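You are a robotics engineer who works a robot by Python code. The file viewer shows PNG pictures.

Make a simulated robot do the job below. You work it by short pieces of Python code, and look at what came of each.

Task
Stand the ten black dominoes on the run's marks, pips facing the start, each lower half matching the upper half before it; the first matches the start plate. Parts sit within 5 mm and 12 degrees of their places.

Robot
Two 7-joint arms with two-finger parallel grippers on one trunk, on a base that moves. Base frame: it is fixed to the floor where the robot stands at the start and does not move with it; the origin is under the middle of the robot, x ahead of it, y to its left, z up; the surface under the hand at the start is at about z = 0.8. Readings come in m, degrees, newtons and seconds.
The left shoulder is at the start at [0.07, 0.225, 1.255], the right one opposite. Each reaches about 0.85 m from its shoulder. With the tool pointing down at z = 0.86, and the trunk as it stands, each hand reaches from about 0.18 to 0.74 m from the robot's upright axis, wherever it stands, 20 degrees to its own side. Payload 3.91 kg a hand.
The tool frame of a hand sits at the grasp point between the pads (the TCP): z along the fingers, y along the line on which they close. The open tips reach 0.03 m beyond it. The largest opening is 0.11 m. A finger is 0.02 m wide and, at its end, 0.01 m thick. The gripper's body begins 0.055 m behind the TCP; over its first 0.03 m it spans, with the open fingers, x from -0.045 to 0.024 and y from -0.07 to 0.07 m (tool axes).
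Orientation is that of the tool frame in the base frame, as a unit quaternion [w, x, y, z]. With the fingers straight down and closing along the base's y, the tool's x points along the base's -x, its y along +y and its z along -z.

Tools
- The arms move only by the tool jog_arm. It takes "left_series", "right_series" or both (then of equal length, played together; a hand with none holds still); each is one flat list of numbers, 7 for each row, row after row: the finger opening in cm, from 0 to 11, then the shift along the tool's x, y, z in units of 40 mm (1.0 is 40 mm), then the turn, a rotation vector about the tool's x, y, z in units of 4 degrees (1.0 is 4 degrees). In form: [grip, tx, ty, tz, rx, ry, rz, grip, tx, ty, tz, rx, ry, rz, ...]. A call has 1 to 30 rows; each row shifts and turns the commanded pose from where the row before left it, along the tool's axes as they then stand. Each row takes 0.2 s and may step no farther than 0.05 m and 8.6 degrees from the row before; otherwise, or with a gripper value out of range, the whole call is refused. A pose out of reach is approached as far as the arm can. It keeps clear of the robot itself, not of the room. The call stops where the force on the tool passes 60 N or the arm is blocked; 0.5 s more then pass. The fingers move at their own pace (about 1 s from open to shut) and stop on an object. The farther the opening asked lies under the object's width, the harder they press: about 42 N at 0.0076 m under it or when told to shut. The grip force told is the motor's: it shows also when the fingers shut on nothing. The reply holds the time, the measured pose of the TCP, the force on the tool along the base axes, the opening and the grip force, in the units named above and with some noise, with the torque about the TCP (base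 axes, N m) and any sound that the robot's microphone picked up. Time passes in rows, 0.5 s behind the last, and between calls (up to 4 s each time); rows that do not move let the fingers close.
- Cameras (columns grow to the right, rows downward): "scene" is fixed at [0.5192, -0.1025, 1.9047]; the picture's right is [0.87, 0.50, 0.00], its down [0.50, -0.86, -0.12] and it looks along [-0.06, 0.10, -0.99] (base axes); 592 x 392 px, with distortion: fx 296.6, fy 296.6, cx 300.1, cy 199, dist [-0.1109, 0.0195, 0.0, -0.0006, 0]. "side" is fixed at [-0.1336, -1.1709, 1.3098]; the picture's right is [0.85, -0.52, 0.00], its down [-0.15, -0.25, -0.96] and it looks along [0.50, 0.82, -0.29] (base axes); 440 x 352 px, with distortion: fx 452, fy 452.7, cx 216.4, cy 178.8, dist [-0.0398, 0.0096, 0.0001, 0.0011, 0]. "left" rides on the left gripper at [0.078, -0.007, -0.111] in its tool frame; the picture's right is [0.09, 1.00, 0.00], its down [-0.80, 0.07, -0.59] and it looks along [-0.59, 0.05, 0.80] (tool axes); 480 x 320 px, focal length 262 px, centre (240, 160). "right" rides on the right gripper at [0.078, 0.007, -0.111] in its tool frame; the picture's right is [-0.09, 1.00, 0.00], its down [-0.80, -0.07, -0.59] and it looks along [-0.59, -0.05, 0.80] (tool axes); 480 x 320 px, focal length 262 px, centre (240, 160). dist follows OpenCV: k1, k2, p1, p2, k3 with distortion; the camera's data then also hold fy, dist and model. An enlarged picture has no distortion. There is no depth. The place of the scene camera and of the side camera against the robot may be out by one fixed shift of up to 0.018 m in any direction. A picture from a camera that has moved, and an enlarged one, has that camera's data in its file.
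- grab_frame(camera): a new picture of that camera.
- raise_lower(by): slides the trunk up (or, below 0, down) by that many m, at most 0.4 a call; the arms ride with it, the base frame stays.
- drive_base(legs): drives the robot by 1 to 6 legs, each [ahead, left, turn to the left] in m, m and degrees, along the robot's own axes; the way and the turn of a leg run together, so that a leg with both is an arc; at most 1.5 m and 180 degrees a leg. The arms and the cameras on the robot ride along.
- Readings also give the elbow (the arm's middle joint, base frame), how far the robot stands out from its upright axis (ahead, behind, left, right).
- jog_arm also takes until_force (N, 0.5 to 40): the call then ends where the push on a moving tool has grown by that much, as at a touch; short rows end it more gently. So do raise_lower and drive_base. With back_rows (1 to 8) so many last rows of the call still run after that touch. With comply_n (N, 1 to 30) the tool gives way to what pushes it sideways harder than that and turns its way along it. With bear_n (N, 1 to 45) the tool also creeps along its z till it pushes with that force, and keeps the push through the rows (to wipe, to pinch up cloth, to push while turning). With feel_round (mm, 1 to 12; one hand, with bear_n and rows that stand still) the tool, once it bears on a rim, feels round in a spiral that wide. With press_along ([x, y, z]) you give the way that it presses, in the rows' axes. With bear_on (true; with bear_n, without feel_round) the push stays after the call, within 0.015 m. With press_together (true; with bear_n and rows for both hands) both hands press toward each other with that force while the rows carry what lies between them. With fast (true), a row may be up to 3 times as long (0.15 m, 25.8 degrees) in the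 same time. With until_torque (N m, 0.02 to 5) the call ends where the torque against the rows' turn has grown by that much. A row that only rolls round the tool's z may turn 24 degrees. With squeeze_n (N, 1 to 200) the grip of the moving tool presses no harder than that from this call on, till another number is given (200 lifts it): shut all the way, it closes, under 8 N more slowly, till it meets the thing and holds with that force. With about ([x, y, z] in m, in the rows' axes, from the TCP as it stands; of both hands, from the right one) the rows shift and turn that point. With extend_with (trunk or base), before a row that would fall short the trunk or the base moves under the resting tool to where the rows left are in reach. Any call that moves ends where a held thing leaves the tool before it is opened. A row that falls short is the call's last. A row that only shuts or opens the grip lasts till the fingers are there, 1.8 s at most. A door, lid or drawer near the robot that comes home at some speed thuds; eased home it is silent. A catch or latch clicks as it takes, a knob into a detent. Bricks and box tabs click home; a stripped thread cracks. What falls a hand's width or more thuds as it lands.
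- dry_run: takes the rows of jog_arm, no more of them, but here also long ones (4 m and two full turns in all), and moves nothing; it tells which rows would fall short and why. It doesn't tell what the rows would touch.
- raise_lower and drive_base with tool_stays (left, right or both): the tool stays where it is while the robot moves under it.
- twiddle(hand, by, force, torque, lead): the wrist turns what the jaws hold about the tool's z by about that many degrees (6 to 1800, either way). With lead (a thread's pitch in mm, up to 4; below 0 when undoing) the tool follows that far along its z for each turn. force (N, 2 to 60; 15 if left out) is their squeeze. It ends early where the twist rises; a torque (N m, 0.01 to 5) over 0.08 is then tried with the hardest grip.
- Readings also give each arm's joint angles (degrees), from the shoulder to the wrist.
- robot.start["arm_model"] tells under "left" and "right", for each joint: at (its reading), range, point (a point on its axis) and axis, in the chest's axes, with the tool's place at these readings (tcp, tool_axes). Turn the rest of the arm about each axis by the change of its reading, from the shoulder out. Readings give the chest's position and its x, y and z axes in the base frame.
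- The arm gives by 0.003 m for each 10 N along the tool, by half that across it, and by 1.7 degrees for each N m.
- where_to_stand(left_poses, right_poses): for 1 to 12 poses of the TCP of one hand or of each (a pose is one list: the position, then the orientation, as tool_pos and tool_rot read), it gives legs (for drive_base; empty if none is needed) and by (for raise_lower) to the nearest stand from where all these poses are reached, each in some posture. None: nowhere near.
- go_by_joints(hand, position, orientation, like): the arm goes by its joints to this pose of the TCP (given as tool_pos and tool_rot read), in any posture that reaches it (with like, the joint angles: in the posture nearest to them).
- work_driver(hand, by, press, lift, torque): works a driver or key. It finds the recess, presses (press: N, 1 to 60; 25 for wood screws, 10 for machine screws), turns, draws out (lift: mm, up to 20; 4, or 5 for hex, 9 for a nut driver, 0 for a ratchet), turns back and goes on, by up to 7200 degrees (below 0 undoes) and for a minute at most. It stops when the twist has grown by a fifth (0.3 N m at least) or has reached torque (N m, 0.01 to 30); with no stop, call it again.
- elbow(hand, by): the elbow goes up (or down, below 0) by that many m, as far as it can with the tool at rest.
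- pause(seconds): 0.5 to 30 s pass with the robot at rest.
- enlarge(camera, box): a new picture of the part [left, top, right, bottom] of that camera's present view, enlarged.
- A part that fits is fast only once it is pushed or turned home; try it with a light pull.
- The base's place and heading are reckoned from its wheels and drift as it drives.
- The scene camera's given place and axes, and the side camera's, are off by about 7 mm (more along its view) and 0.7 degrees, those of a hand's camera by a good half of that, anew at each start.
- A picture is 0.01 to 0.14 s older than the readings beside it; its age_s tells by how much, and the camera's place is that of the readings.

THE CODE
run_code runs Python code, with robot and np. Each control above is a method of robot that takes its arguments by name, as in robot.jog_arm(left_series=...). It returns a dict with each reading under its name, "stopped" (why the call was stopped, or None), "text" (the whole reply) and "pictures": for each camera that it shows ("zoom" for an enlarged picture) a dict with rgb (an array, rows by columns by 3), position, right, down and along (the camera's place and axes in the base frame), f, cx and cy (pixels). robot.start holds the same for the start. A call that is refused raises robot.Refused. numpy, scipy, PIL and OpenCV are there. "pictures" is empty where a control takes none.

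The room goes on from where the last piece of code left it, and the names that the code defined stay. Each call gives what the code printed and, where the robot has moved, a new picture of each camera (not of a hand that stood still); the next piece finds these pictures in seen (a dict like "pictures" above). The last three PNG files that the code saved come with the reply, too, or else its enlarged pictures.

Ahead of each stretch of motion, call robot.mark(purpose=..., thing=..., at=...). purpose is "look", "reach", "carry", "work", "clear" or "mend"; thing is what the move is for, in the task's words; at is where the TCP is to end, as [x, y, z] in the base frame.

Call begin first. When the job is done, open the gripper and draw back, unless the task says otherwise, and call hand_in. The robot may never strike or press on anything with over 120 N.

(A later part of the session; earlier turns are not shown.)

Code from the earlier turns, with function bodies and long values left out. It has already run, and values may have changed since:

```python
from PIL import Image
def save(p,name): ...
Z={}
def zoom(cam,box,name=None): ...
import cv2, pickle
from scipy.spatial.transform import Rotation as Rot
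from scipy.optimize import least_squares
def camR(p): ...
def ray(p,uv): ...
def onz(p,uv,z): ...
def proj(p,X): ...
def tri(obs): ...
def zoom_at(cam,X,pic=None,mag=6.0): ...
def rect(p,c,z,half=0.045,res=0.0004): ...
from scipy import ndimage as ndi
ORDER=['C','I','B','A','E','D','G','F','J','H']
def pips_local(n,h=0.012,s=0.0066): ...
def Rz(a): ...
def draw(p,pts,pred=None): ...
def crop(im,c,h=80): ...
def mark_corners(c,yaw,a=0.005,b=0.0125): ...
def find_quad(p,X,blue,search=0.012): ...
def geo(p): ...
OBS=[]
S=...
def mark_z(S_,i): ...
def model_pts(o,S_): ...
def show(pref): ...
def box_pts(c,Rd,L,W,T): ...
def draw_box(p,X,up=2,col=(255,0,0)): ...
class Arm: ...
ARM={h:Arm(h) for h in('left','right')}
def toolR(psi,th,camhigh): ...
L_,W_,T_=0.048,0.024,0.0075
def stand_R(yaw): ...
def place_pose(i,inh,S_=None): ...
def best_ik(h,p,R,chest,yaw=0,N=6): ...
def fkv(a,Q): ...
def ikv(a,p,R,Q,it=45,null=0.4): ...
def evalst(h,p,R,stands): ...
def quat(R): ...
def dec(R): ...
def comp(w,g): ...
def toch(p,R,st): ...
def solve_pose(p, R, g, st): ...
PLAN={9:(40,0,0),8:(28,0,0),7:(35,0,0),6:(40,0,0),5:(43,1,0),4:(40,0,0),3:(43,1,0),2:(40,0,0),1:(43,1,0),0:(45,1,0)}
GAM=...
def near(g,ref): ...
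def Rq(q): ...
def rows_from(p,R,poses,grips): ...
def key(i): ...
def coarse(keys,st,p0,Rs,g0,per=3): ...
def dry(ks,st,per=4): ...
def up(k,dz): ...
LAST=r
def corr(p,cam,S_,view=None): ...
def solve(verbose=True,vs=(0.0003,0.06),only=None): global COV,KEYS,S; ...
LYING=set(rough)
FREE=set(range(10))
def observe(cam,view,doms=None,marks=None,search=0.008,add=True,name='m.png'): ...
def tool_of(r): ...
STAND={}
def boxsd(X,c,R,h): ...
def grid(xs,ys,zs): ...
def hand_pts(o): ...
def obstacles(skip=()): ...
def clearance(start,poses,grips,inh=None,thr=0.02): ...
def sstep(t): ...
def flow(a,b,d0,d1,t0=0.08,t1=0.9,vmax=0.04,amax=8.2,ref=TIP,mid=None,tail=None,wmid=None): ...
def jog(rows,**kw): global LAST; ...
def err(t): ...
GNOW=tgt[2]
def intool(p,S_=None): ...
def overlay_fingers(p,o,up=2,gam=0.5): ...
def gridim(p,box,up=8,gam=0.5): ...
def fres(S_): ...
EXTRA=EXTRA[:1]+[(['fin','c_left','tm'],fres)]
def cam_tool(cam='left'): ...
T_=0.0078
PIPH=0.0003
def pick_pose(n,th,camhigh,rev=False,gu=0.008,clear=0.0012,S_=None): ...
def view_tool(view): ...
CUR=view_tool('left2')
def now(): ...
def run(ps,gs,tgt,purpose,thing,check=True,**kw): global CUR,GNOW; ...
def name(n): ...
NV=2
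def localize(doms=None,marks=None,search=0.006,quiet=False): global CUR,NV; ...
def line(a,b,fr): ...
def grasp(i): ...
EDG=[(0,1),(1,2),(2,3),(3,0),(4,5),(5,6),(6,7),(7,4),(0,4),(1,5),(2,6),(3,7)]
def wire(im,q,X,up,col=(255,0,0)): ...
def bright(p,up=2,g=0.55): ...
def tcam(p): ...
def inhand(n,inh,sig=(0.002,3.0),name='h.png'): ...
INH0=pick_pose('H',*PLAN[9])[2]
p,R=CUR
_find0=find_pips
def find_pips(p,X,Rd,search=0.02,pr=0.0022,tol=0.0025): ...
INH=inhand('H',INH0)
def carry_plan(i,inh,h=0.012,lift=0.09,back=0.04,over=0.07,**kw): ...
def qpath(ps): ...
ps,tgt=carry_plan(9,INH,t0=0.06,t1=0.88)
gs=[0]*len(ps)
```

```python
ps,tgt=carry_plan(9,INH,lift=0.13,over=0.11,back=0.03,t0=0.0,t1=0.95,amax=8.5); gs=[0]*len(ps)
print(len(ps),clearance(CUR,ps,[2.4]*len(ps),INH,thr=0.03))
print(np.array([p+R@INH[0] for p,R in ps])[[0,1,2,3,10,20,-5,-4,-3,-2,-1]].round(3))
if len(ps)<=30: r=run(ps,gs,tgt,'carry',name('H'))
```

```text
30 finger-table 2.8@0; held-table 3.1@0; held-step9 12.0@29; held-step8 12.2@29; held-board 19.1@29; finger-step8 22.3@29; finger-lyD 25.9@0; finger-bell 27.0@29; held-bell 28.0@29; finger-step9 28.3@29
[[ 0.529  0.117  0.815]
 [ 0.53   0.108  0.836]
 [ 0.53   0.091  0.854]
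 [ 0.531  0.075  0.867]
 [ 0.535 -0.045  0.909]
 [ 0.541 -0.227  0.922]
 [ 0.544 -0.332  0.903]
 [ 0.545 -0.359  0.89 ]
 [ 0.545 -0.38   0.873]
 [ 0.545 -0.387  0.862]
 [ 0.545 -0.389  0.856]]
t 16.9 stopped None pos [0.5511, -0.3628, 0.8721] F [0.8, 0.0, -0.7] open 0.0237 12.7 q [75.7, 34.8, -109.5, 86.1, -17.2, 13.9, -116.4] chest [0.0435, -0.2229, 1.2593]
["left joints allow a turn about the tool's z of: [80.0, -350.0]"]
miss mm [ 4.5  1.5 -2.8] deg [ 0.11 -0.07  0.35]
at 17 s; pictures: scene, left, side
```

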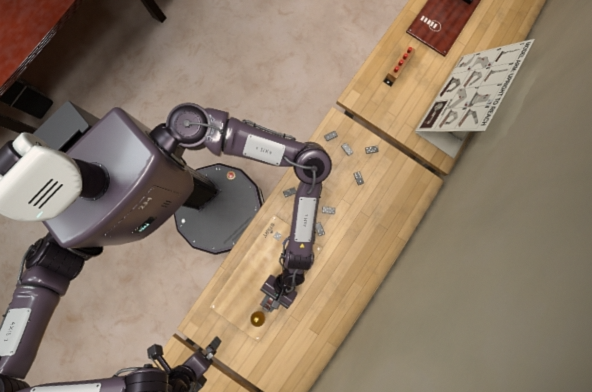

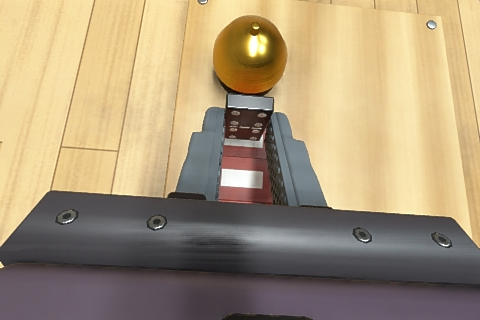

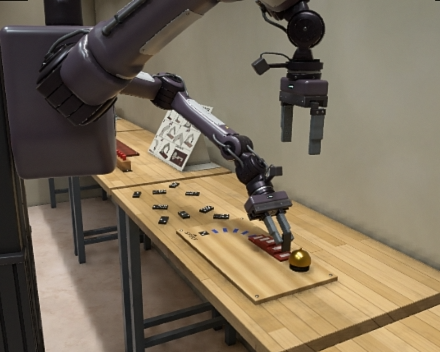

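```python
def ray_hits(o,X,c,R,h):
    a=(o-c)@R; d=(X-o)@R; d=np.where(np.abs(d)<1e-12,1e-12,d); t1=(-h-a)/d; t2=(h-a)/d
    lo=np.minimum(t1,t2).max(1); hi=np.maximum(t1,t2).min(1); return (lo<hi)&(lo<0.985)&(hi>0)
def occluders(inh,o):
    p,R=tool_of(LAST); B=[]; m=0.002
    for s in(1,-1):
        B.append((p+R@[0,s*(o/2+.006),.005],R,np.array([.01,.006,.025])+m)); B.append((p+R@[0,s*(o/2+.009),-.03],R,np.array([.011,.009,.035])+m))
    B.append((p+R@[-.01,0,-.07],R,np.array([.035,.08,.016])+m))
    if inh is not None: B.append((p+R@inh[0],R@inh[1],np.array([L_,W_,T_])/2+m))
    for k,(c,Ro,h) in obstacles().items():
        if k.startswith('st') and not k.startswith('step'): B.append((c,Ro,h+m))
    return B
def observe_edges(view,marks,inh,cam='left',win=0.003):
    base=robot.grab_frame(camera=cam)['pictures'][cam]; bc=corr(base,cam,S); B=occluders(inh,LAST['left_opening']); new=[]; tiles=[]
    ob=obstacles(); steps={i:ob['step%d'%i] for i in range(5,10)}
    for i in marks:
        X=model_pts(dict(kind='mark',id=i,idx=slice(None)),S); c=X.mean(0); dep=(c-bc['position'])@bc['along']
        if dep<0.05: continue
        uv=proj(bc,X); span=np.ptp(uv,axis=0)+bc['f']/dep*0.016; mag=float(np.clip(min(480/span[0],320/span[1]),2,6))
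        if uv[:,1].min()>205: continue
        p=zoom_at(cam,c,bc,mag)
        if p is None: continue
        pc=corr(p,cam,S); im=cv2.GaussianBlur(p['rgb'].astype(float),(0,0),0.8); sc=pc['f']/dep
        G=(im[...,2]-im[...,0]) if i<5 else im[...,1]
        ratio=(im[...,2]+2)/(im[...,0]+2) if i<5 else (im[...,1]+2)/(im[...,0]+2)
        pts=[];eid=[]
        for j in range(4):
            a,b=X[j],X[(j+1)%4]; n_=12 if np.linalg.norm(b-a)>0.02 else 7; P=a+(b-a)*np.linspace(0.15,0.85,n_)[:,None]
            hid=np.zeros(len(P),bool)
            for bx in B: hid|=ray_hits(pc['position'],P,*bx)
            for k,(c_,R_,h_) in steps.items():
                if mark_z(S,k)>mark_z(S,i)+0.002: hid|=ray_hits(pc['position'],P,c_,R_,h_+[.001,.001,.0005])
            ua,ub=proj(pc,[a,b]); t=(ub-ua)/np.linalg.norm(ub-ua); nn=np.array([-t[1],t[0]]); cc=proj(pc,c)[0]
            if nn@(ua-cc)<0: nn=-nn
            rr=min(win*sc,1.2*nn@(ua-cc)); ss=np.arange(-rr,rr,0.25)
            if rr<3: continue
            for o in proj(pc,P[~hid]) if (~hid).any() else []:
                s=o+ss[:,None]*nn
                if s.min()<5 or s[:,0].max()>474 or s[:,1].max()>314: continue
                v=ndi.map_coordinates(G,[s[:,1],s[:,0]],order=1); dv=-np.gradient(v); k=dv.argmax()
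                if k<6 or k>len(ss)-7: continue
                w=np.maximum(dv[k-6:k+7]-0.5*dv[k],0); e=o+nn*(w@ss[k-6:k+7])/max(w.sum(),1e-9)
                ri,ro=[ndi.map_coordinates(ratio,[[q[1]],[q[0]]],order=1)[0] for q in(e-3.5*nn,e+3.5*nn)]
                if (i<5 and ri>1.15 and ro<0.85) or (i>=5 and 0.82<ri<1.1 and ro<0.62): pts.append(e); eid.append(j)
        if len(pts)<4: continue
        o=dict(cam=cam,view=view,kind='edge',id=i,idx=slice(None),eid=np.array(eid),uv=np.array(pts),p=geo(p),sig=0.9)
        r_=obs_res(o,S)/sc*1000; keep=np.ones(len(r_),bool); txt=''
        for j in set(eid):
            mj=o['eid']==j; md=np.median(r_[mj]); keep[mj]=(np.abs(r_[mj]-md)<0.3)&(mj.sum()>=2); txt+=' e%d:%d %.1f'%(j,keep[mj].sum(),md)
        o['eid']=o['eid'][keep]; o['uv']=o['uv'][keep]
        if keep.sum()<3: continue
        print('edges mark',i,txt); new.append(o); tiles.append(draw(p,o['uv'],proj(pc,X)))
    OBS.extend(new)
    if tiles: Image.fromarray(np.hstack(tiles[:4])).save('e.png')
    return new
def obs_res(o,S_):
    q=corr(o['p'],o['cam'],S_,o['view'])
    if o['kind']!='edge': return (proj(q,model_pts(o,S_))-o['uv']).ravel()
    uv=proj(q,model_pts(dict(o,kind='mark'),S_)); a=uv[o['eid']]; t=uv[(o['eid']+1)%4]-a; t/=np.linalg.norm(t,axis=1)[:,None]
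    return t[:,0]*(o['uv']-a)[:,1]-t[:,1]*(o['uv']-a)[:,0]
def solve(verbose=True,vs=(0.0009,0.1)):
    global S,COV,KEYS
    for o in OBS:
        if o['cam'] in('left','right'): S.setdefault('v_'+o['view'],np.zeros(6))
    keys=list(S); ofs=np.cumsum([0]+[len(S[k]) for k in keys]); KEYS=dict(zip(keys,ofs))
    def un(x): return {k:x[ofs[i]:ofs[i+1]] for i,k in enumerate(keys)}
    blocks=[]
    for o in OBS:
        dep=['c_'+o['cam']]+(['v_'+o['view']] if 'v_'+o['view'] in S else [])+(['odo'] if o['view'] in('left0','right0') else [])
        dep+=['d_%s'%o['id'],'zd','hs'] if o['kind']=='dom' else ['m_%s'%o['id'],'ab','zb' if o['id']<5 else 'zs']
        blocks.append((dep,lambda S_,o=o:obs_res(o,S_)/o.get('sig',0.3),True))
    for k in keys:
        if k.startswith('c_'):
            sg=np.array([.004]*3+[.35]*3) if k[2:] in('left','right') else np.array([.012,.012,.016,.6,.6,.6])
            blocks.append(([k],lambda S_,k=k,sg=sg:S_[k]/sg,False))
        if k.startswith('v_'): blocks.append(([k],lambda S_,k=k:S_[k]/np.array([vs[0]]*3+[vs[1]]*3),False))
    for dep,f in EXTRA: blocks.append((dep,f,False))
    x=np.concatenate([S[k] for k in keys]).astype(float); JC={}
    for it in range(14):
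        Hh=np.zeros((len(x),len(x)));g=np.zeros(len(x)); S_=un(x)
        for bi,(dep,f,rob) in enumerate(blocks):
            r=np.atleast_1d(f(S_)); w=1/(1+(r/2.5)**2) if (rob and it>0) else np.ones(len(r))
            cols=[KEYS[k]+j for k in dep for j in range(len(S[k]))]
            if it<2:
                Jb=np.zeros((len(r),len(cols)))
                for a,cx in enumerate(cols):
                    x[cx]+=1e-6; Jb[:,a]=(np.atleast_1d(f(S_))-r)/1e-6; x[cx]-=1e-6
                JC[bi]=Jb
            Jb=JC[bi]; Hh[np.ix_(cols,cols)]+=Jb.T@(Jb*w[:,None]); g[cols]+=Jb.T@(w*r)
        dx=-np.linalg.solve(Hh+1e-6*np.eye(len(x)),g); x=x+dx
        if it>2 and abs(dx@g)<0.05: break
    S={k:v.copy() for k,v in un(x).items()}; COV=np.linalg.inv(Hh+1e-6*np.eye(len(x)))
def localize(doms=(),marks=(),edges=(),inh=None,search=0.006):
    global NV,CUR
    NV+=1; v='left%d'%NV; new=[]
    if len(doms) or len(marks): new+=observe('left',v,doms=list(doms),marks=list(marks),search=search)
    if len(edges): new+=observe_edges(v,edges,inh)
    if not new: print('nothing seen'); return
    solve(); p,R=view_tool(v); e=np.concatenate([obs_res(o,S) for o in new])
    print(v,'rms %.2f'%np.sqrt(np.mean(e**2)),'seen-planned mm',((p-CUR[0])*1000).round(1),'deg',Rot.from_matrix(R@CUR[1].T).as_rotvec(degrees=True).round(2),'seen-reading',((p-tool_of(LAST)[0])*1000).round(1),'v',S['v_'+v].round(4))
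    CUR=(p,R); return v
INH=inhand('H',INH)
localize(edges=[9,8,7],inh=INH); show('z'); show('c_l'); show('m_9')
print('to go',(place_pose(9,INH)[0]-CUR[0])*1000)
```

```text
in hand: pips 1 of 8 shift(u,v,n) mm [ 0.09 -0.03 -0.07] turn [0.01 0.   0.02] sd [1.87 0.09 0.71 0.5  2.99 0.5 ] rms px 0.01
edges mark 9  e2:11 -0.8
edges mark 8  e0:11 0.7 e3:0 -1.3
left5 rms 0.19 seen-planned mm [ 3.1  0.3 -2.9] deg [ 0.12 -0.13  0.09] seen-reading [-1.4 -1.2 -0. ] v [ 0.     -0.0001 -0.0004  0.0155  0.002  -0.0103]
zd [0.8086] +- [0.0008]
zb [0.8122] +- [0.0008]
zs [0.8193 0.8262 0.8333 0.8262 0.8193] +- [0.0008 0.0008 0.0008 0.0008 0.0008]
c_left [-0.0035  0.      0.0071  0.0758  0.1055 -0.3026] +- [0.0004 0.0005 0.0008 0.0485 0.079  0.0505]
m_9 [  0.545   -0.3891 -93.7754] +- [0.0009 0.0008 0.1162]
to go [-2.81382805 -0.01798138 -9.67664773]
at 17 s; pictures: h.png, e.png
```

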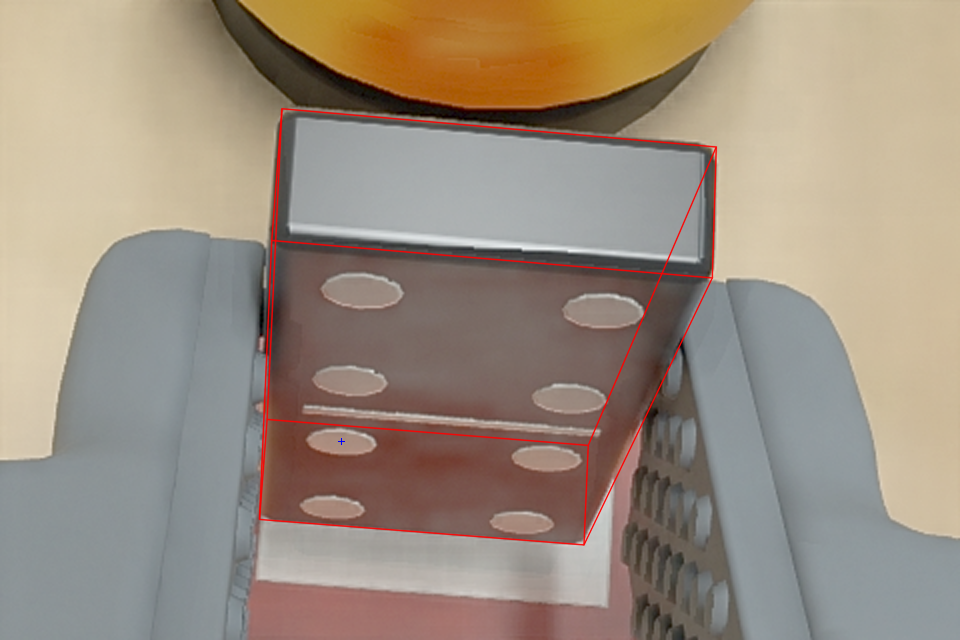

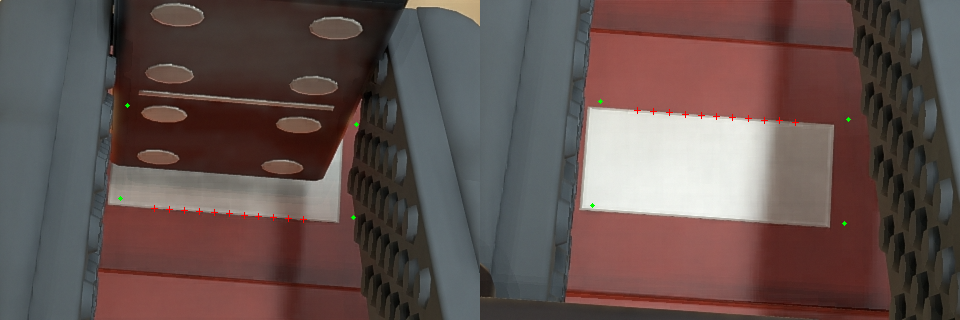

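```python
def occluders(inh,o):
    b=robot.grab_frame(camera='left')['pictures']['left']; q=corr(b,'left',S); t=tcam(b); R=camR(q)@camR(t).T; p=q['position']-R@t['position']; B=[]; m=0.0
    for s in(1,-1):
        B.append((p+R@[0,s*(o/2+.0065),.005],R,np.array([.0095,.005,.024]))); B.append((p+R@[0,s*(o/2+.0095),-.03],R,np.array([.0095,.008,.035])))
    B.append((p+R@[-.01,0,-.07],R,np.array([.034,.08,.015])))
    if inh is not None: B.append((p+R@inh[0],R@inh[1],np.array([L_,W_,T_])/2+0.0005))
    for k,(c,Ro,h) in obstacles().items():
        if k.startswith('st') and not k.startswith('step'): B.append((c,Ro,h+0.001))
    return B
def refine_pips(p,X,Rd,d,pr=0.0022):
    g=cv2.GaussianBlur(p['rgb'].astype(float).mean(2),(0,0),0.9); out={}
    an=np.linspace(0,2*np.pi,32,endpoint=False); D=np.c_[np.cos(an),np.sin(an)]; rr=np.linspace(0.5,1.5,51)*pr
    for i,u in d.items():
        J=np.array([(proj(p,X[i]+Rd[:,k]*1e-3)-proj(p,X[i]-Rd[:,k]*1e-3))[0]/2e-3 for k in(0,1)]).T
        for it in range(3):
            s=u+(D[:,None]*rr[None,:,None])@J.T; v=ndi.map_coordinates(g,[s[...,1],s[...,0]],order=1,mode='nearest')
            dv=-np.gradient(v,axis=1); w=np.maximum(dv-0.5*dv.max(1,keepdims=True),0)+1e-9; r_=(w@rr)/w.sum(1)
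            A=np.c_[D,np.ones(32),np.cos(2*an),np.sin(2*an)]; c=np.linalg.lstsq(A,r_,rcond=None)[0]; u=u+J@c[:2]
        if np.std(r_-A@c)<0.05*pr and dv.max(1).mean()>0.5: out[i]=u
    return out
_find1=find_pips
def find_pips(p,X,Rd,search=0.02,pr=0.0022,tol=0.0025):
    d=_find1(p,X,Rd,search,pr,tol)
    if search<=0.004 and len(d)<len(X):
        uv=proj(p,X); sh=np.mean([d[i]-uv[i] for i in d],0) if len(d)>=2 else 0
        d={**refine_pips(p,X,Rd,{i:uv[i]+sh for i in range(len(X)) if i not in d}),**d}
    return d
OBS[:]=[o for o in OBS if o['view']!='left5']; del S['v_left5']; NV-=1; CUR=ps[-1]
INH=inhand('H',INH,sig=(0.0005,1.0))
localize(edges=[9,8],inh=INH); show('z'); show('c_l'); show('m_9')
print('to go',(place_pose(9,INH)[0]-CUR[0])*1000)
# cross-check with the side camera
sp=zoom_at('side',CUR[0]+CUR[1]@INH[0]); q=corr(sp,'side',S); im=bright(sp); Rd=CUR[1]@INH[1]
wire(im,q,box_pts(CUR[0]+CUR[1]@INH[0]+Rd[:,2]*T_/2,Rd,L_,W_,T_),2); Image.fromarray(im).save('s.png')
```

```text
in hand: pips 8 of 8 shift(u,v,n) mm [-0.13  0.01 -0.24] turn [-0.01 -0.02  0.02] sd [0.27 0.03 0.1  0.14 0.08 0.06] rms px 0.05
edges mark 9  e1:0 1.4 e2:11 -0.2
edges mark 8  e0:12 0.1 e1:7 1.4 e2:9 0.0 e3:0 -1.1
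left5 rms 0.31 seen-planned mm [ 2.4  0.4 -2.2] deg [ 0.14 -0.1   0.11] seen-reading [-2.2 -1.1  0.6] v [ 0.0006 -0.0001 -0.001  -0.0053  0.0205 -0.0331]
zd [0.8083] +- [0.0008]
zb [0.8119] +- [0.0008]
zs [0.819  0.826  0.833  0.8259 0.8189] +- [0.0007 0.0007 0.0007 0.0007 0.0008]
c_left [-0.0034 -0.0001  0.007   0.0657  0.1244 -0.3161] +- [0.0004 0.0005 0.0008 0.0483 0.0736 0.0487]
m_9 [  0.5454  -0.3894 -93.7589] +- [0.0006 0.0008 0.1111]
to go [ -1.69681985  -0.14672678 -10.49949748]
at 17 s; pictures: h.png, e.png, s.png
```

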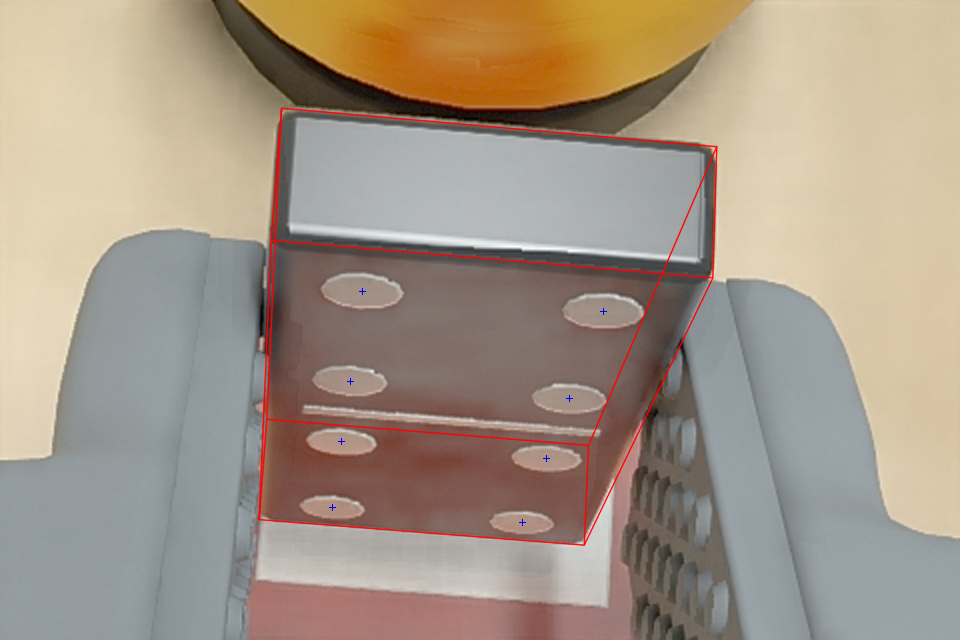

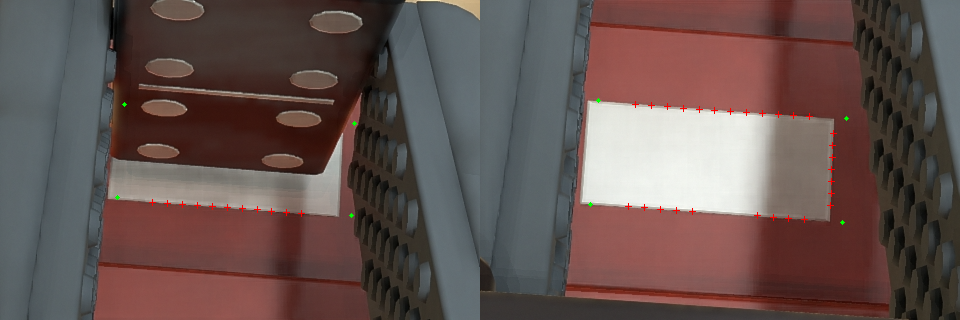

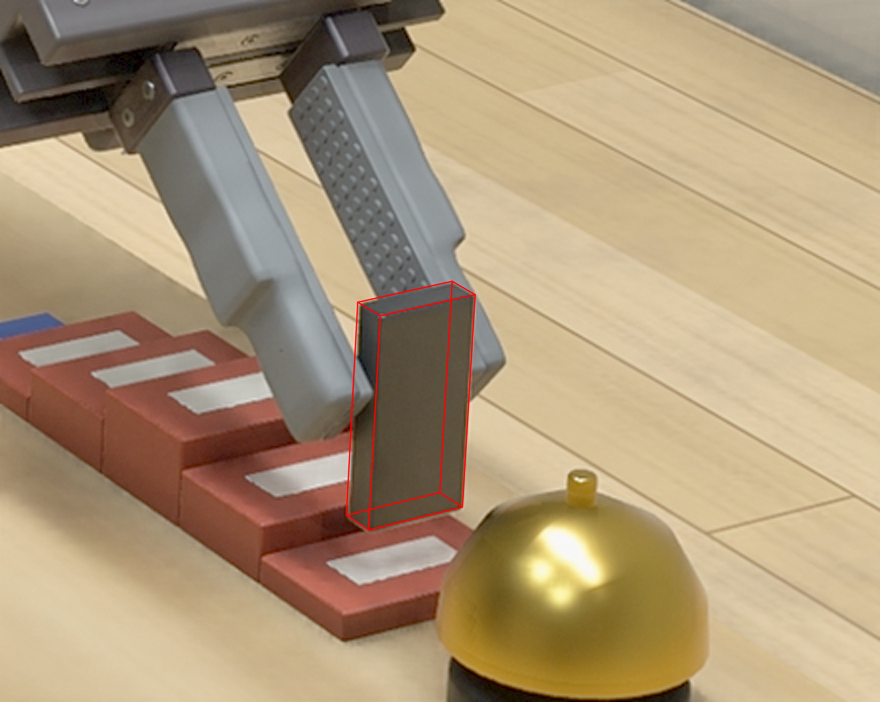

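```python
def setdown(i,inh,extra=0.0012,f=2.0):
    global CUR
    p2,R2=place_pose(i,inh); d=p2-CUR[0]; H=-d[2]; rv=Rot.from_matrix(CUR[1].T@R2).as_rotvec()
    left=[H*0.62,H*0.3,0.0014,0.0006,0.0,-0.0006]+([-extra] if extra>0.0006 else []); fr=[0.55,0.95]+[1]*(len(left)-2)
    ps=[(np.r_[CUR[0][:2]+d[:2]*s,p2[2]+h],CUR[1]@Rot.from_rotvec(rv*s).as_matrix()) for h,s in zip(left,fr)]
    r=run(ps,[0]*len(ps),(p2,R2,GNOW),'carry',name(ORDER[i]),until_force=f); CUR=(p2,R2); return r
def sidecheck(c,Rd,name='s.png',cam='side'):
    sp=zoom_at(cam,c); q=corr(sp,cam,S); im=bright(sp); wire(im,q,box_pts(c+Rd[:,2]*T_/2,Rd,L_,W_,T_),2); Image.fromarray(im).save(name)
def ideal(i): x,y,a=S['m_%d'%i]; return np.array([x,y,mark_z(S,i)+L_/2]),stand_R(a)
r=setdown(9,INH); print(r['text'][:400])
```

```text
t 19.2 stopped stopped in row 7 (left hand): the force on the tool changed by as much as was asked; the commanded pose now lies on the row's line, as far along as the tool got pos [0.5483, -0.3639, 0.8623] F [0.4, 0.4, -0.6] open 0.0237 12.8 q [74.6, 34.3, -109.8, 84.9, -16.4, 14.1, -117.0] chest [0.0435, -0.2229, 1.2593]
["left joints allow a turn about the tool's z of: [80.0, -350.0]", "stopped in row 7 (left hand): the force on the tool changed by as much as was asked; the commanded pose now lies on the row's line, as far along as the tool got"]
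miss mm [1.1 0.1 1.3] deg [-0.01  0.01  0.21]
t: 19.2
left_tool_pos: [0.5483, -0.3639, 0.8623]
left_tool_rot: [-0.308, -0.62, 0.661, -0.289]
left_ft_force: [0.4, 0.4, -0.6]
left_torque: [0.01, 0.03, 0.02]
left_opening: 0.0237
left_finger_force: 12.8
left_joint angles: [74.6, 34.3, -109.8, 84.9, -16.4, 14.1, -117.0]
left_elbow: [0.4413, 0.0615, 1.1798]
right_tool_pos: [0.4569, -0.5142, 1.1556]
right_tool_rot: [0.0, 0.131, 0.991, 0.0]
right_ft_
at 19 s; pictures: scene, left, side
```

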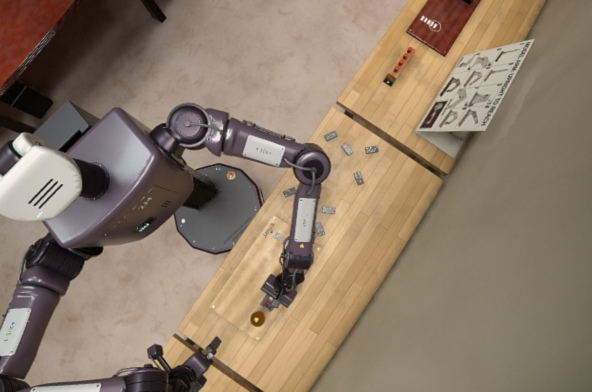

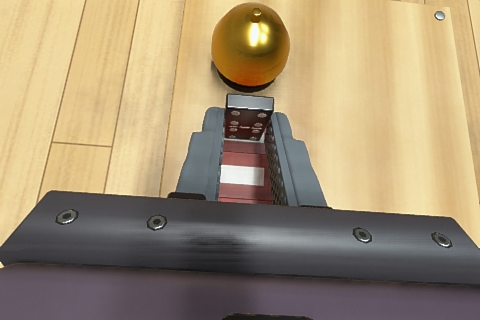

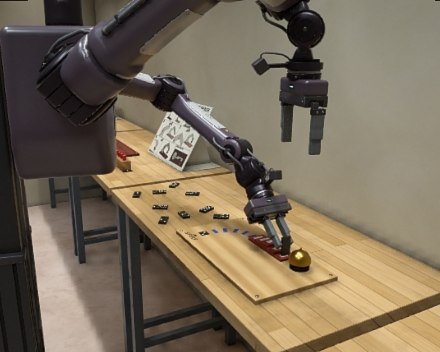

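```python
INH=inhand('H',INH,sig=(0.0005,1.0))
localize(edges=[9,8],inh=INH)
def report(i,inh):
    c,Rd=ideal(i); c2=CUR[0]+CUR[1]@inh[0]; R2=CUR[1]@inh[1]
    print('domino - place (up, side, toward start) mm',(Rd.T@(c2-c)*1000).round(2),'deg',Rot.from_matrix(Rd.T@R2).as_rotvec(degrees=True).round(2))
report(9,INH); sidecheck(*ideal(9))
```

```text
in hand: pips 8 of 8 shift(u,v,n) mm [-0.1  -0.01 -0.09] turn [ 0.02 -0.01  0.03] sd [0.27 0.03 0.1  0.14 0.08 0.06] rms px 0.06
edges mark 9  e2:8 -0.2
edges mark 8  e0:11 0.1 e1:7 1.1 e2:3 -0.0
left6 rms 0.30 seen-planned mm [1.2 0.6 0.2] deg [ 0.07 -0.11  0.11] seen-reading [0.2 0.5 0.2] v [ 0.0006 -0.0001 -0.0005 -0.0107  0.0208  0.018 ]
domino - place (up, side, toward start) mm [0.3  0.99 0.73] deg [ 0.1   0.07 -0.08]
at 19 s; pictures: h.png, e.png, s.png
```

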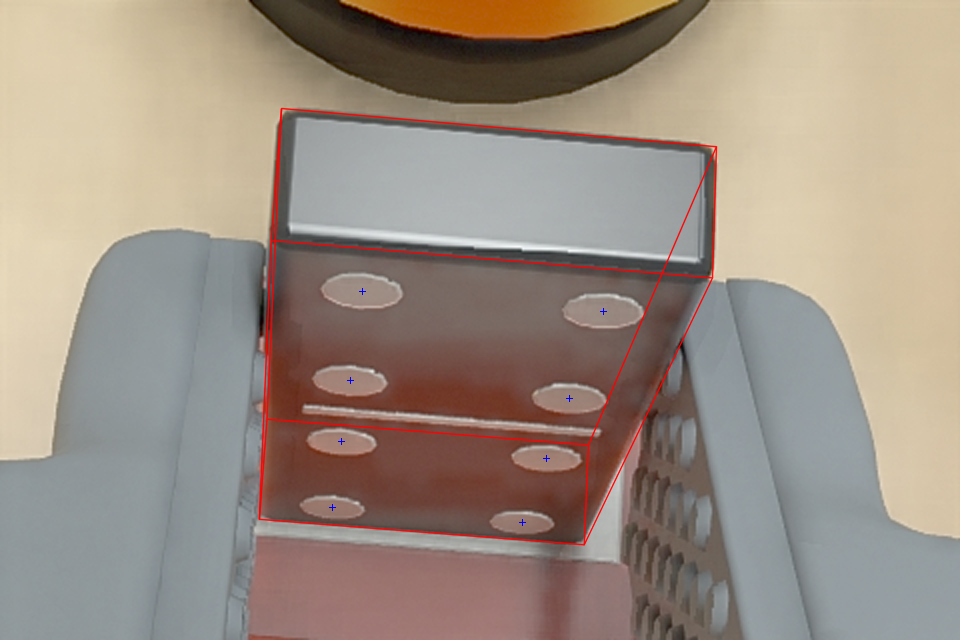

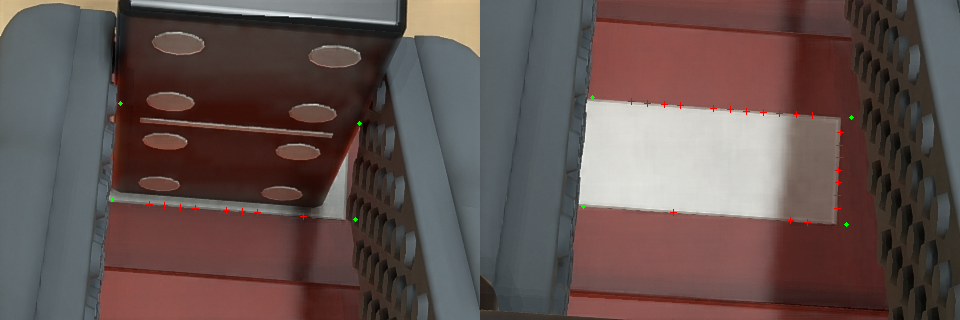

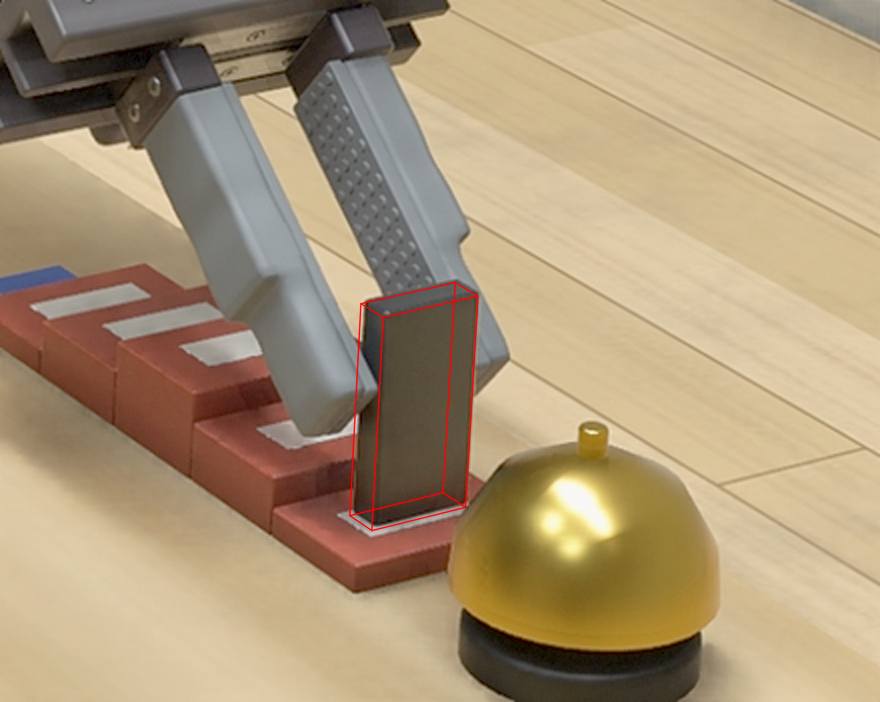

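```python
def release(i,d=0.035):
    t=Rz(S['m_%d'%i][2])[:,0]; v=(-t*0.75+np.array([0,0,0.66]))*d
    ps=[CUR,CUR]+[(CUR[0]+v*f,CUR[1]) for f in(0.15,0.55,1)]
    STAND[i]=ORDER[i]; FREE.discard(i)
    print(clearance(CUR,ps,[4.4]*5,thr=0.015))
    return run(ps,[4.4]*5,(None,None,GNOW),'clear',name(ORDER[i]))
r=release(9); sidecheck(*ideal(9))
PLAN[8]=(30,0,0)
def reach_plan(i,h=0.02,d0=None,over=0.07,**kw):
    tgt=up(key(i)[0],h); t=Rz(S['m_%d'%min(i+1,9)][2])[:,0]
    ps=flow(now(),tgt,(-t*0.06+np.array([0,0,0.05])) if d0 is None else np.array(d0),np.array([0,0,over]),**{**dict(t0=0.02,t1=0.92,amax=8.4),**kw}); return ps,tgt
```

```text
finger-st9 8.9@0; finger-step8 11.1@0
t 20.9 stopped None pos [0.5495, -0.3363, 0.884] F [0.1, -1.1, -0.8] open 0.0435 0.2 q [77.2, 39.9, -109.7, 90.2, -18.2, 14.8, -117.2] chest [0.0434, -0.2224, 1.2593]
["left joints allow a turn about the tool's z of: [70.0, -340.0]"]
miss mm [-0.7  0.9 -1.6] deg [0.03 0.23 0.15]
at 21 s; pictures: scene, left, side, s.png
```

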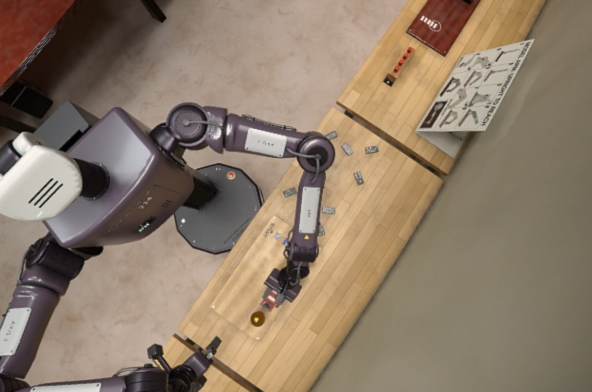

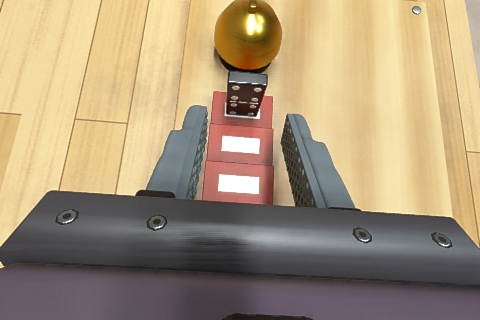

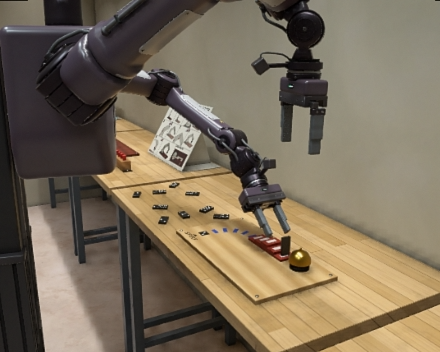

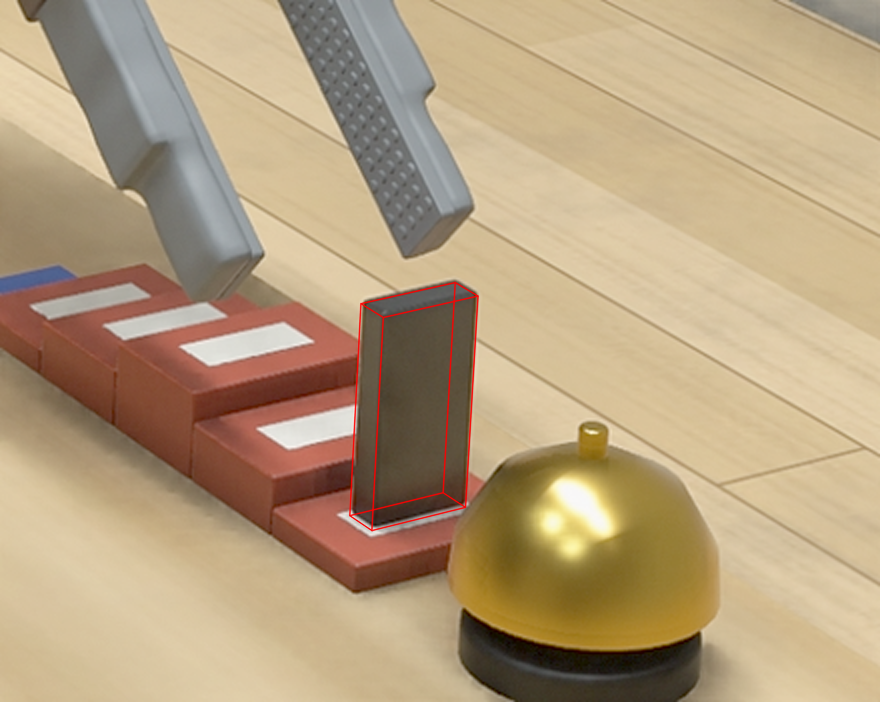

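```python
localize(marks=[8,7])
def lying_check():
    out={}
    for cam in('scene','side'):
        base=corr(robot.grab_frame(camera=cam)['pictures'][cam],cam,S)
        for n in sorted(LYING):
            X=model_pts(dict(kind='dom',id=n,idx=slice(None)),S); p=zoom_at(cam,X.mean(0),base); q=corr(p,cam,S)
            d=_find0(q,X,Rz(S['d_'+n][2]),0.006,0.0022,0.002)
            if len(d)>=max(2,len(X)//2):
                e=np.median(np.array(list(d.values()))-proj(q,X[list(d)]),0)/q['f']*np.linalg.norm(X.mean(0)-q['position'])*1000
                out.setdefault(n,[]).append(round(float(np.linalg.norm(e)),1))
    print('lying, off by mm:',{n:out.get(n,'unseen') for n in sorted(LYING)})
lying_check()
ps,tgt=reach_plan(8); gs=[4.4]*len(ps)
print(len(ps),clearance(CUR,ps,gs,thr=0.04)); print(qpath(ps).round(0))
k=key(8)[0]; full=ps+[k[:2]]
print(robot.dry_run(left_series=rows_from(*CUR,full,[4.4]*len(full)))['text'])
Image.fromarray(seen['left']['rgb']).save('m.png')
```

```text
mark:8 n4 off [-0.7  0.2] shape 0.05 
mark:7 n4 off [-0.7  0.3] shape 0.06 
left7 rms 0.25 seen-planned mm [-0.6  0.5 -0.5] deg [0.03 0.03 0.08] seen-reading [ 0.1 -0.4  1.1] v [ 0.0004 -0.0003 -0.0002 -0.0358  0.0254  0.0106]
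lying, off by mm: {'A': [0.2, 0.2], 'B': [0.2, 0.1], 'C': [0.1], 'D': [0.2], 'E': [0.2, 0.1], 'F': [0.3, 0.2], 'G': [0.2], 'I': [0.1, 0.1], 'J': [0.1, 0.1]}
16 finger-board 15.5@15; finger-lyJ 15.9@15; finger-table 20.2@15; finger-st9 25.8@0; finger-step7 28.0@0; finger-step8 34.4@0
[[  76.   41. -107.   90.  -21.   15. -119.    0.]
 [  76.   44. -104.   92.  -26.   16. -118.    0.]
 [  78.   47. -102.   93.  -36.   16. -114.    0.]
 [  80.   47. -100.   92.  -45.   17. -110.    0.]
 [  82.   46.  -99.   91.  -53.   18. -106.    0.]
 [  84.   45. -100.   88.  -60.   18. -102.    0.]
 [  86.   43. -102.   85.  -65.   19.  -99.    0.]
 [  89.   40. -106.   82.  -70.   21.  -95.    0.]
 [  92.   37. -111.   79.  -73.   23.  -91.    0.]
 [  94.   33. -116.   75.  -76.   26.  -88.    0.]
 [  96.   29. -122.   71.  -78.   29.  -85.    0.]
 [  96.   24. -128.   66.  -80.   32.  -83.    0.]
 [  94.   19. -133.   60.  -82.   34.  -81.    0.]
 [  91.   17. -137.   54.  -83.   35.  -82.    0.]
 [  89.   17. -137.   52.  -82.   34.  -83.    0.]
 [  87.   16. -136.   51.  -82.   34.  -83.    0.]]
every row is in reach
at 21 s; pictures: scene, side, m.png
```

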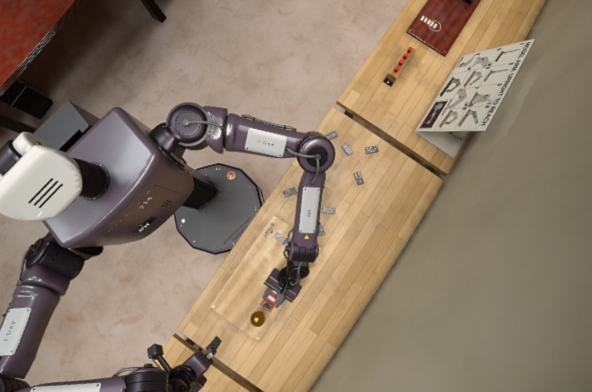

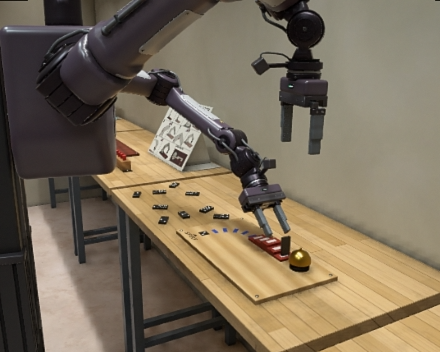

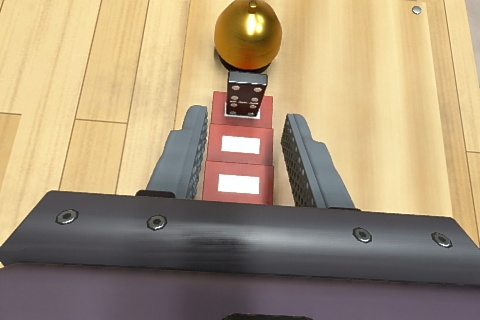

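```python
gs=[4.4]*(len(ps)-5)+[4.0]*5
r=run(ps,gs,tgt,'reach',name('J'))
localize(doms=sorted(LYING),marks=[0,1])
print('to go',((key(8)[0][0]-CUR[0])*1000).round(1))
b=robot.grab_frame(camera='scene')['pictures']['scene']
g=rect(corr(Z['sA'],'scene',S),(0.57,-0.075),S['zb'][0],0.05,0.0002)
for t in np.arange(-0.12,-0.03,0.01):
    v=int((-0.025-t)/0.0002); cv2.line(g,(0,v),(12,v),(255,0,0)); cv2.putText(g,'%.2f'%t,(14,v+4),0,0.4,(255,0,0))
Image.fromarray(g).save('g.png')
```

```text
t 24.9 stopped None pos [0.5831, -0.0617, 0.8511] F [-0.1, 0.1, -0.1] open 0.0397 0.0 q [88.9, 16.1, -139.2, 53.1, -79.6, 35.8, -80.8] chest [0.044, -0.2225, 1.263]
["left joints allow a turn about the tool's z of: [90.0, -250.0]"]
miss mm [ 0.6 -0.1 -0.3] deg [ 0.02  0.38 -0.05]
dom:B n5 off [ 0.3 -0.8] shape 0.02 
dom:E n7 off [ 0.2 -0.7] shape 0.04 
dom:G n4 off [-0.2 -0.8] shape 0.05 
dom:I n6 off [-0.2 -0.7] shape 0.02 
dom:J n4 off [-0.4 -0.7] shape 0.03 
mark:0 n4 off [-0.5 -0.8] shape 0.07 
left8 rms 0.08 seen-planned mm [ 1.1 -1.  -1.4] deg [-0.03  0.23 -0.14] seen-reading [ 0.5 -0.9 -1.1] v [ 0.0003  0.0007 -0.0002 -0.0013 -0.049   0.014 ]
to go [ -1.1   1.2 -18.7]
at 25 s; pictures: scene, left, side, m.png, g.png
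```

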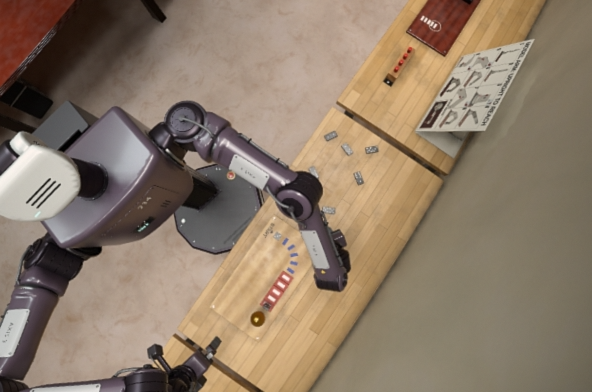

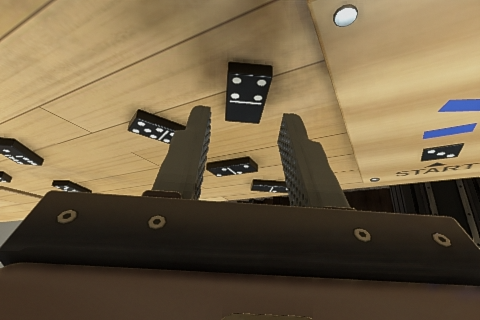

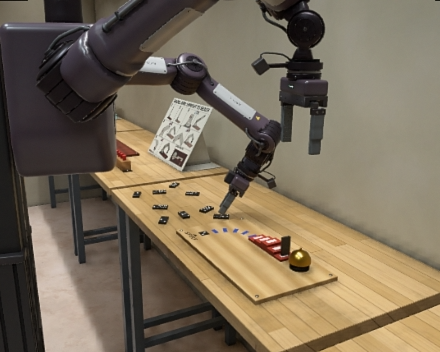

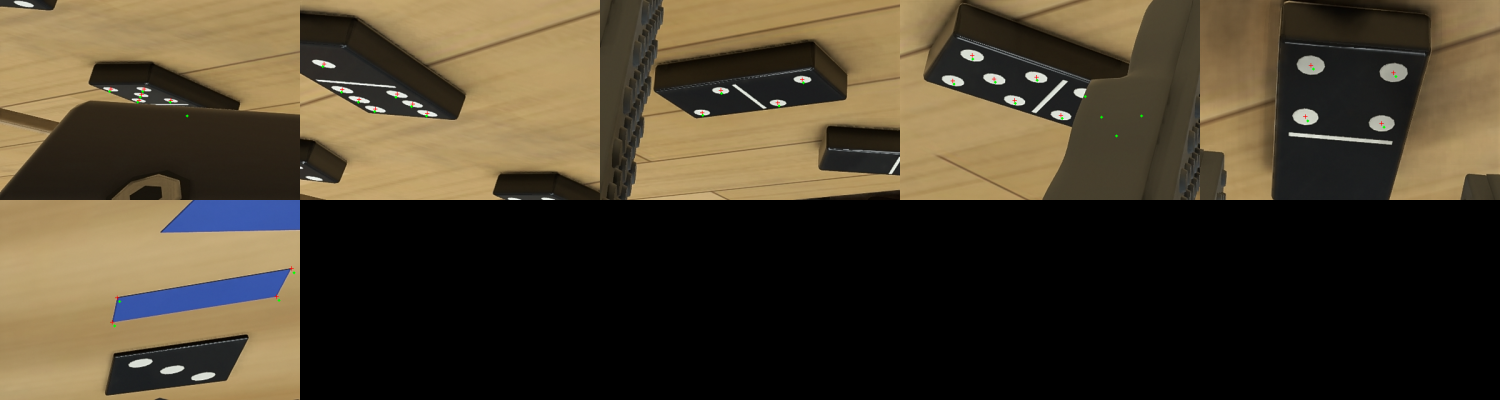

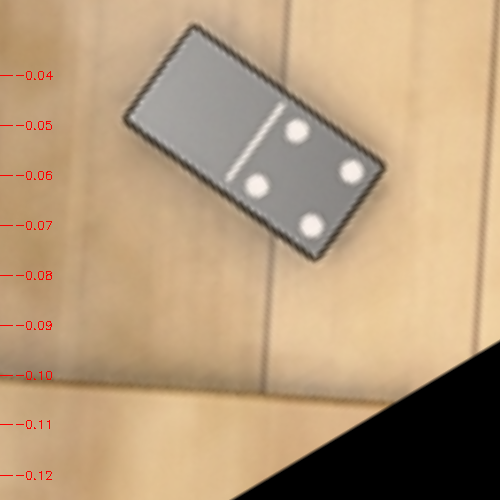

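```python
def grasp(i):
    global INH
    k=key(i)[0]; ps=line(CUR,k,[0.35,0.7,0.92,1,1,1]); gs=[3.6]*5+[0]
    r=run(ps,gs,k,'reach',name(ORDER[i]),squeeze_n=15)
    if r is None: return
    n=ORDER[i]; LYING.discard(n); inh=pick_pose(n,*PLAN[i])[2]
    INH=inhand(n,inh,sig=(0.0015,0.7)); return r
r=grasp(8)
localize(doms=sorted(LYING),marks=[0,1])
ps,tgt=carry_plan(8,INH,lift=0.11,over=0.09,back=0.03,t0=0.02,t1=0.92,amax=8.4); gs=[0]*len(ps)
print(len(ps),clearance(CUR,ps,[2.4]*len(ps),INH,thr=0.03))
print(clearance(ps[-1],[place_pose(8,INH)],[4.4],INH,thr=0.03))
print(robot.dry_run(left_series=rows_from(*CUR,ps+[place_pose(8,INH)],gs+[0]))['text'])
```

```text
t 27.7 stopped None pos [0.5828, -0.0612, 0.8328] F [-0.3, -0.3, 1.4] open 0.0235 12.2 q [87.6, 15.9, -139.1, 52.2, -78.6, 35.4, -80.5] chest [0.0432, -0.2241, 1.2539]
["left joints allow a turn about the tool's z of: [90.0, -250.0]"]
miss mm [0.3 0.2 1.4] deg [-0.1   0.03 -0.04]
in hand: pips 4 of 4 shift(u,v,n) mm [-0.02 -0.07 -1.03] turn [ 0.12  0.17 -0.16] sd [0.4  0.06 0.24 0.24 0.25 0.18] rms px 0.03
dom:E n5 off [ 0.7 -0.3] shape 0.02 
dom:G n3 off [ 0.6 -0.2] shape 0.02 
dom:I n9 off [ 0.7 -0.2] shape 0.07 
left9 rms 0.03 seen-planned mm [ 0.3 -0.9  1.2] deg [-0.16  0.04 -0.09] seen-reading [-0.  -1.1 -0.2] v [-0.0005  0.0002 -0.0002  0.0068  0.0012 -0.0054]
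17 held-table 3.4@0; finger-table 5.0@0; held-step8 12.0@16; held-step7 12.2@16; finger-board 17.4@0; held-board 17.7@1; finger-step7 20.8@16; held-step9 22.0@16; held-st9 22.2@16; finger-st9 23.9@16; finger-step8 26.4@16
held-step8 0.0@0; finger-step7 10.4@0; held-step7 11.2@0; held-step9 13.1@0; held-board 14.1@0; finger-step8 14.4@0; held-st9 22.2@0; held-table 25.4@0; finger-st9 25.8@0; finger-board 28.5@0
every row is in reach
at 28 s; pictures: scene, left, side, h.png, m.png
```

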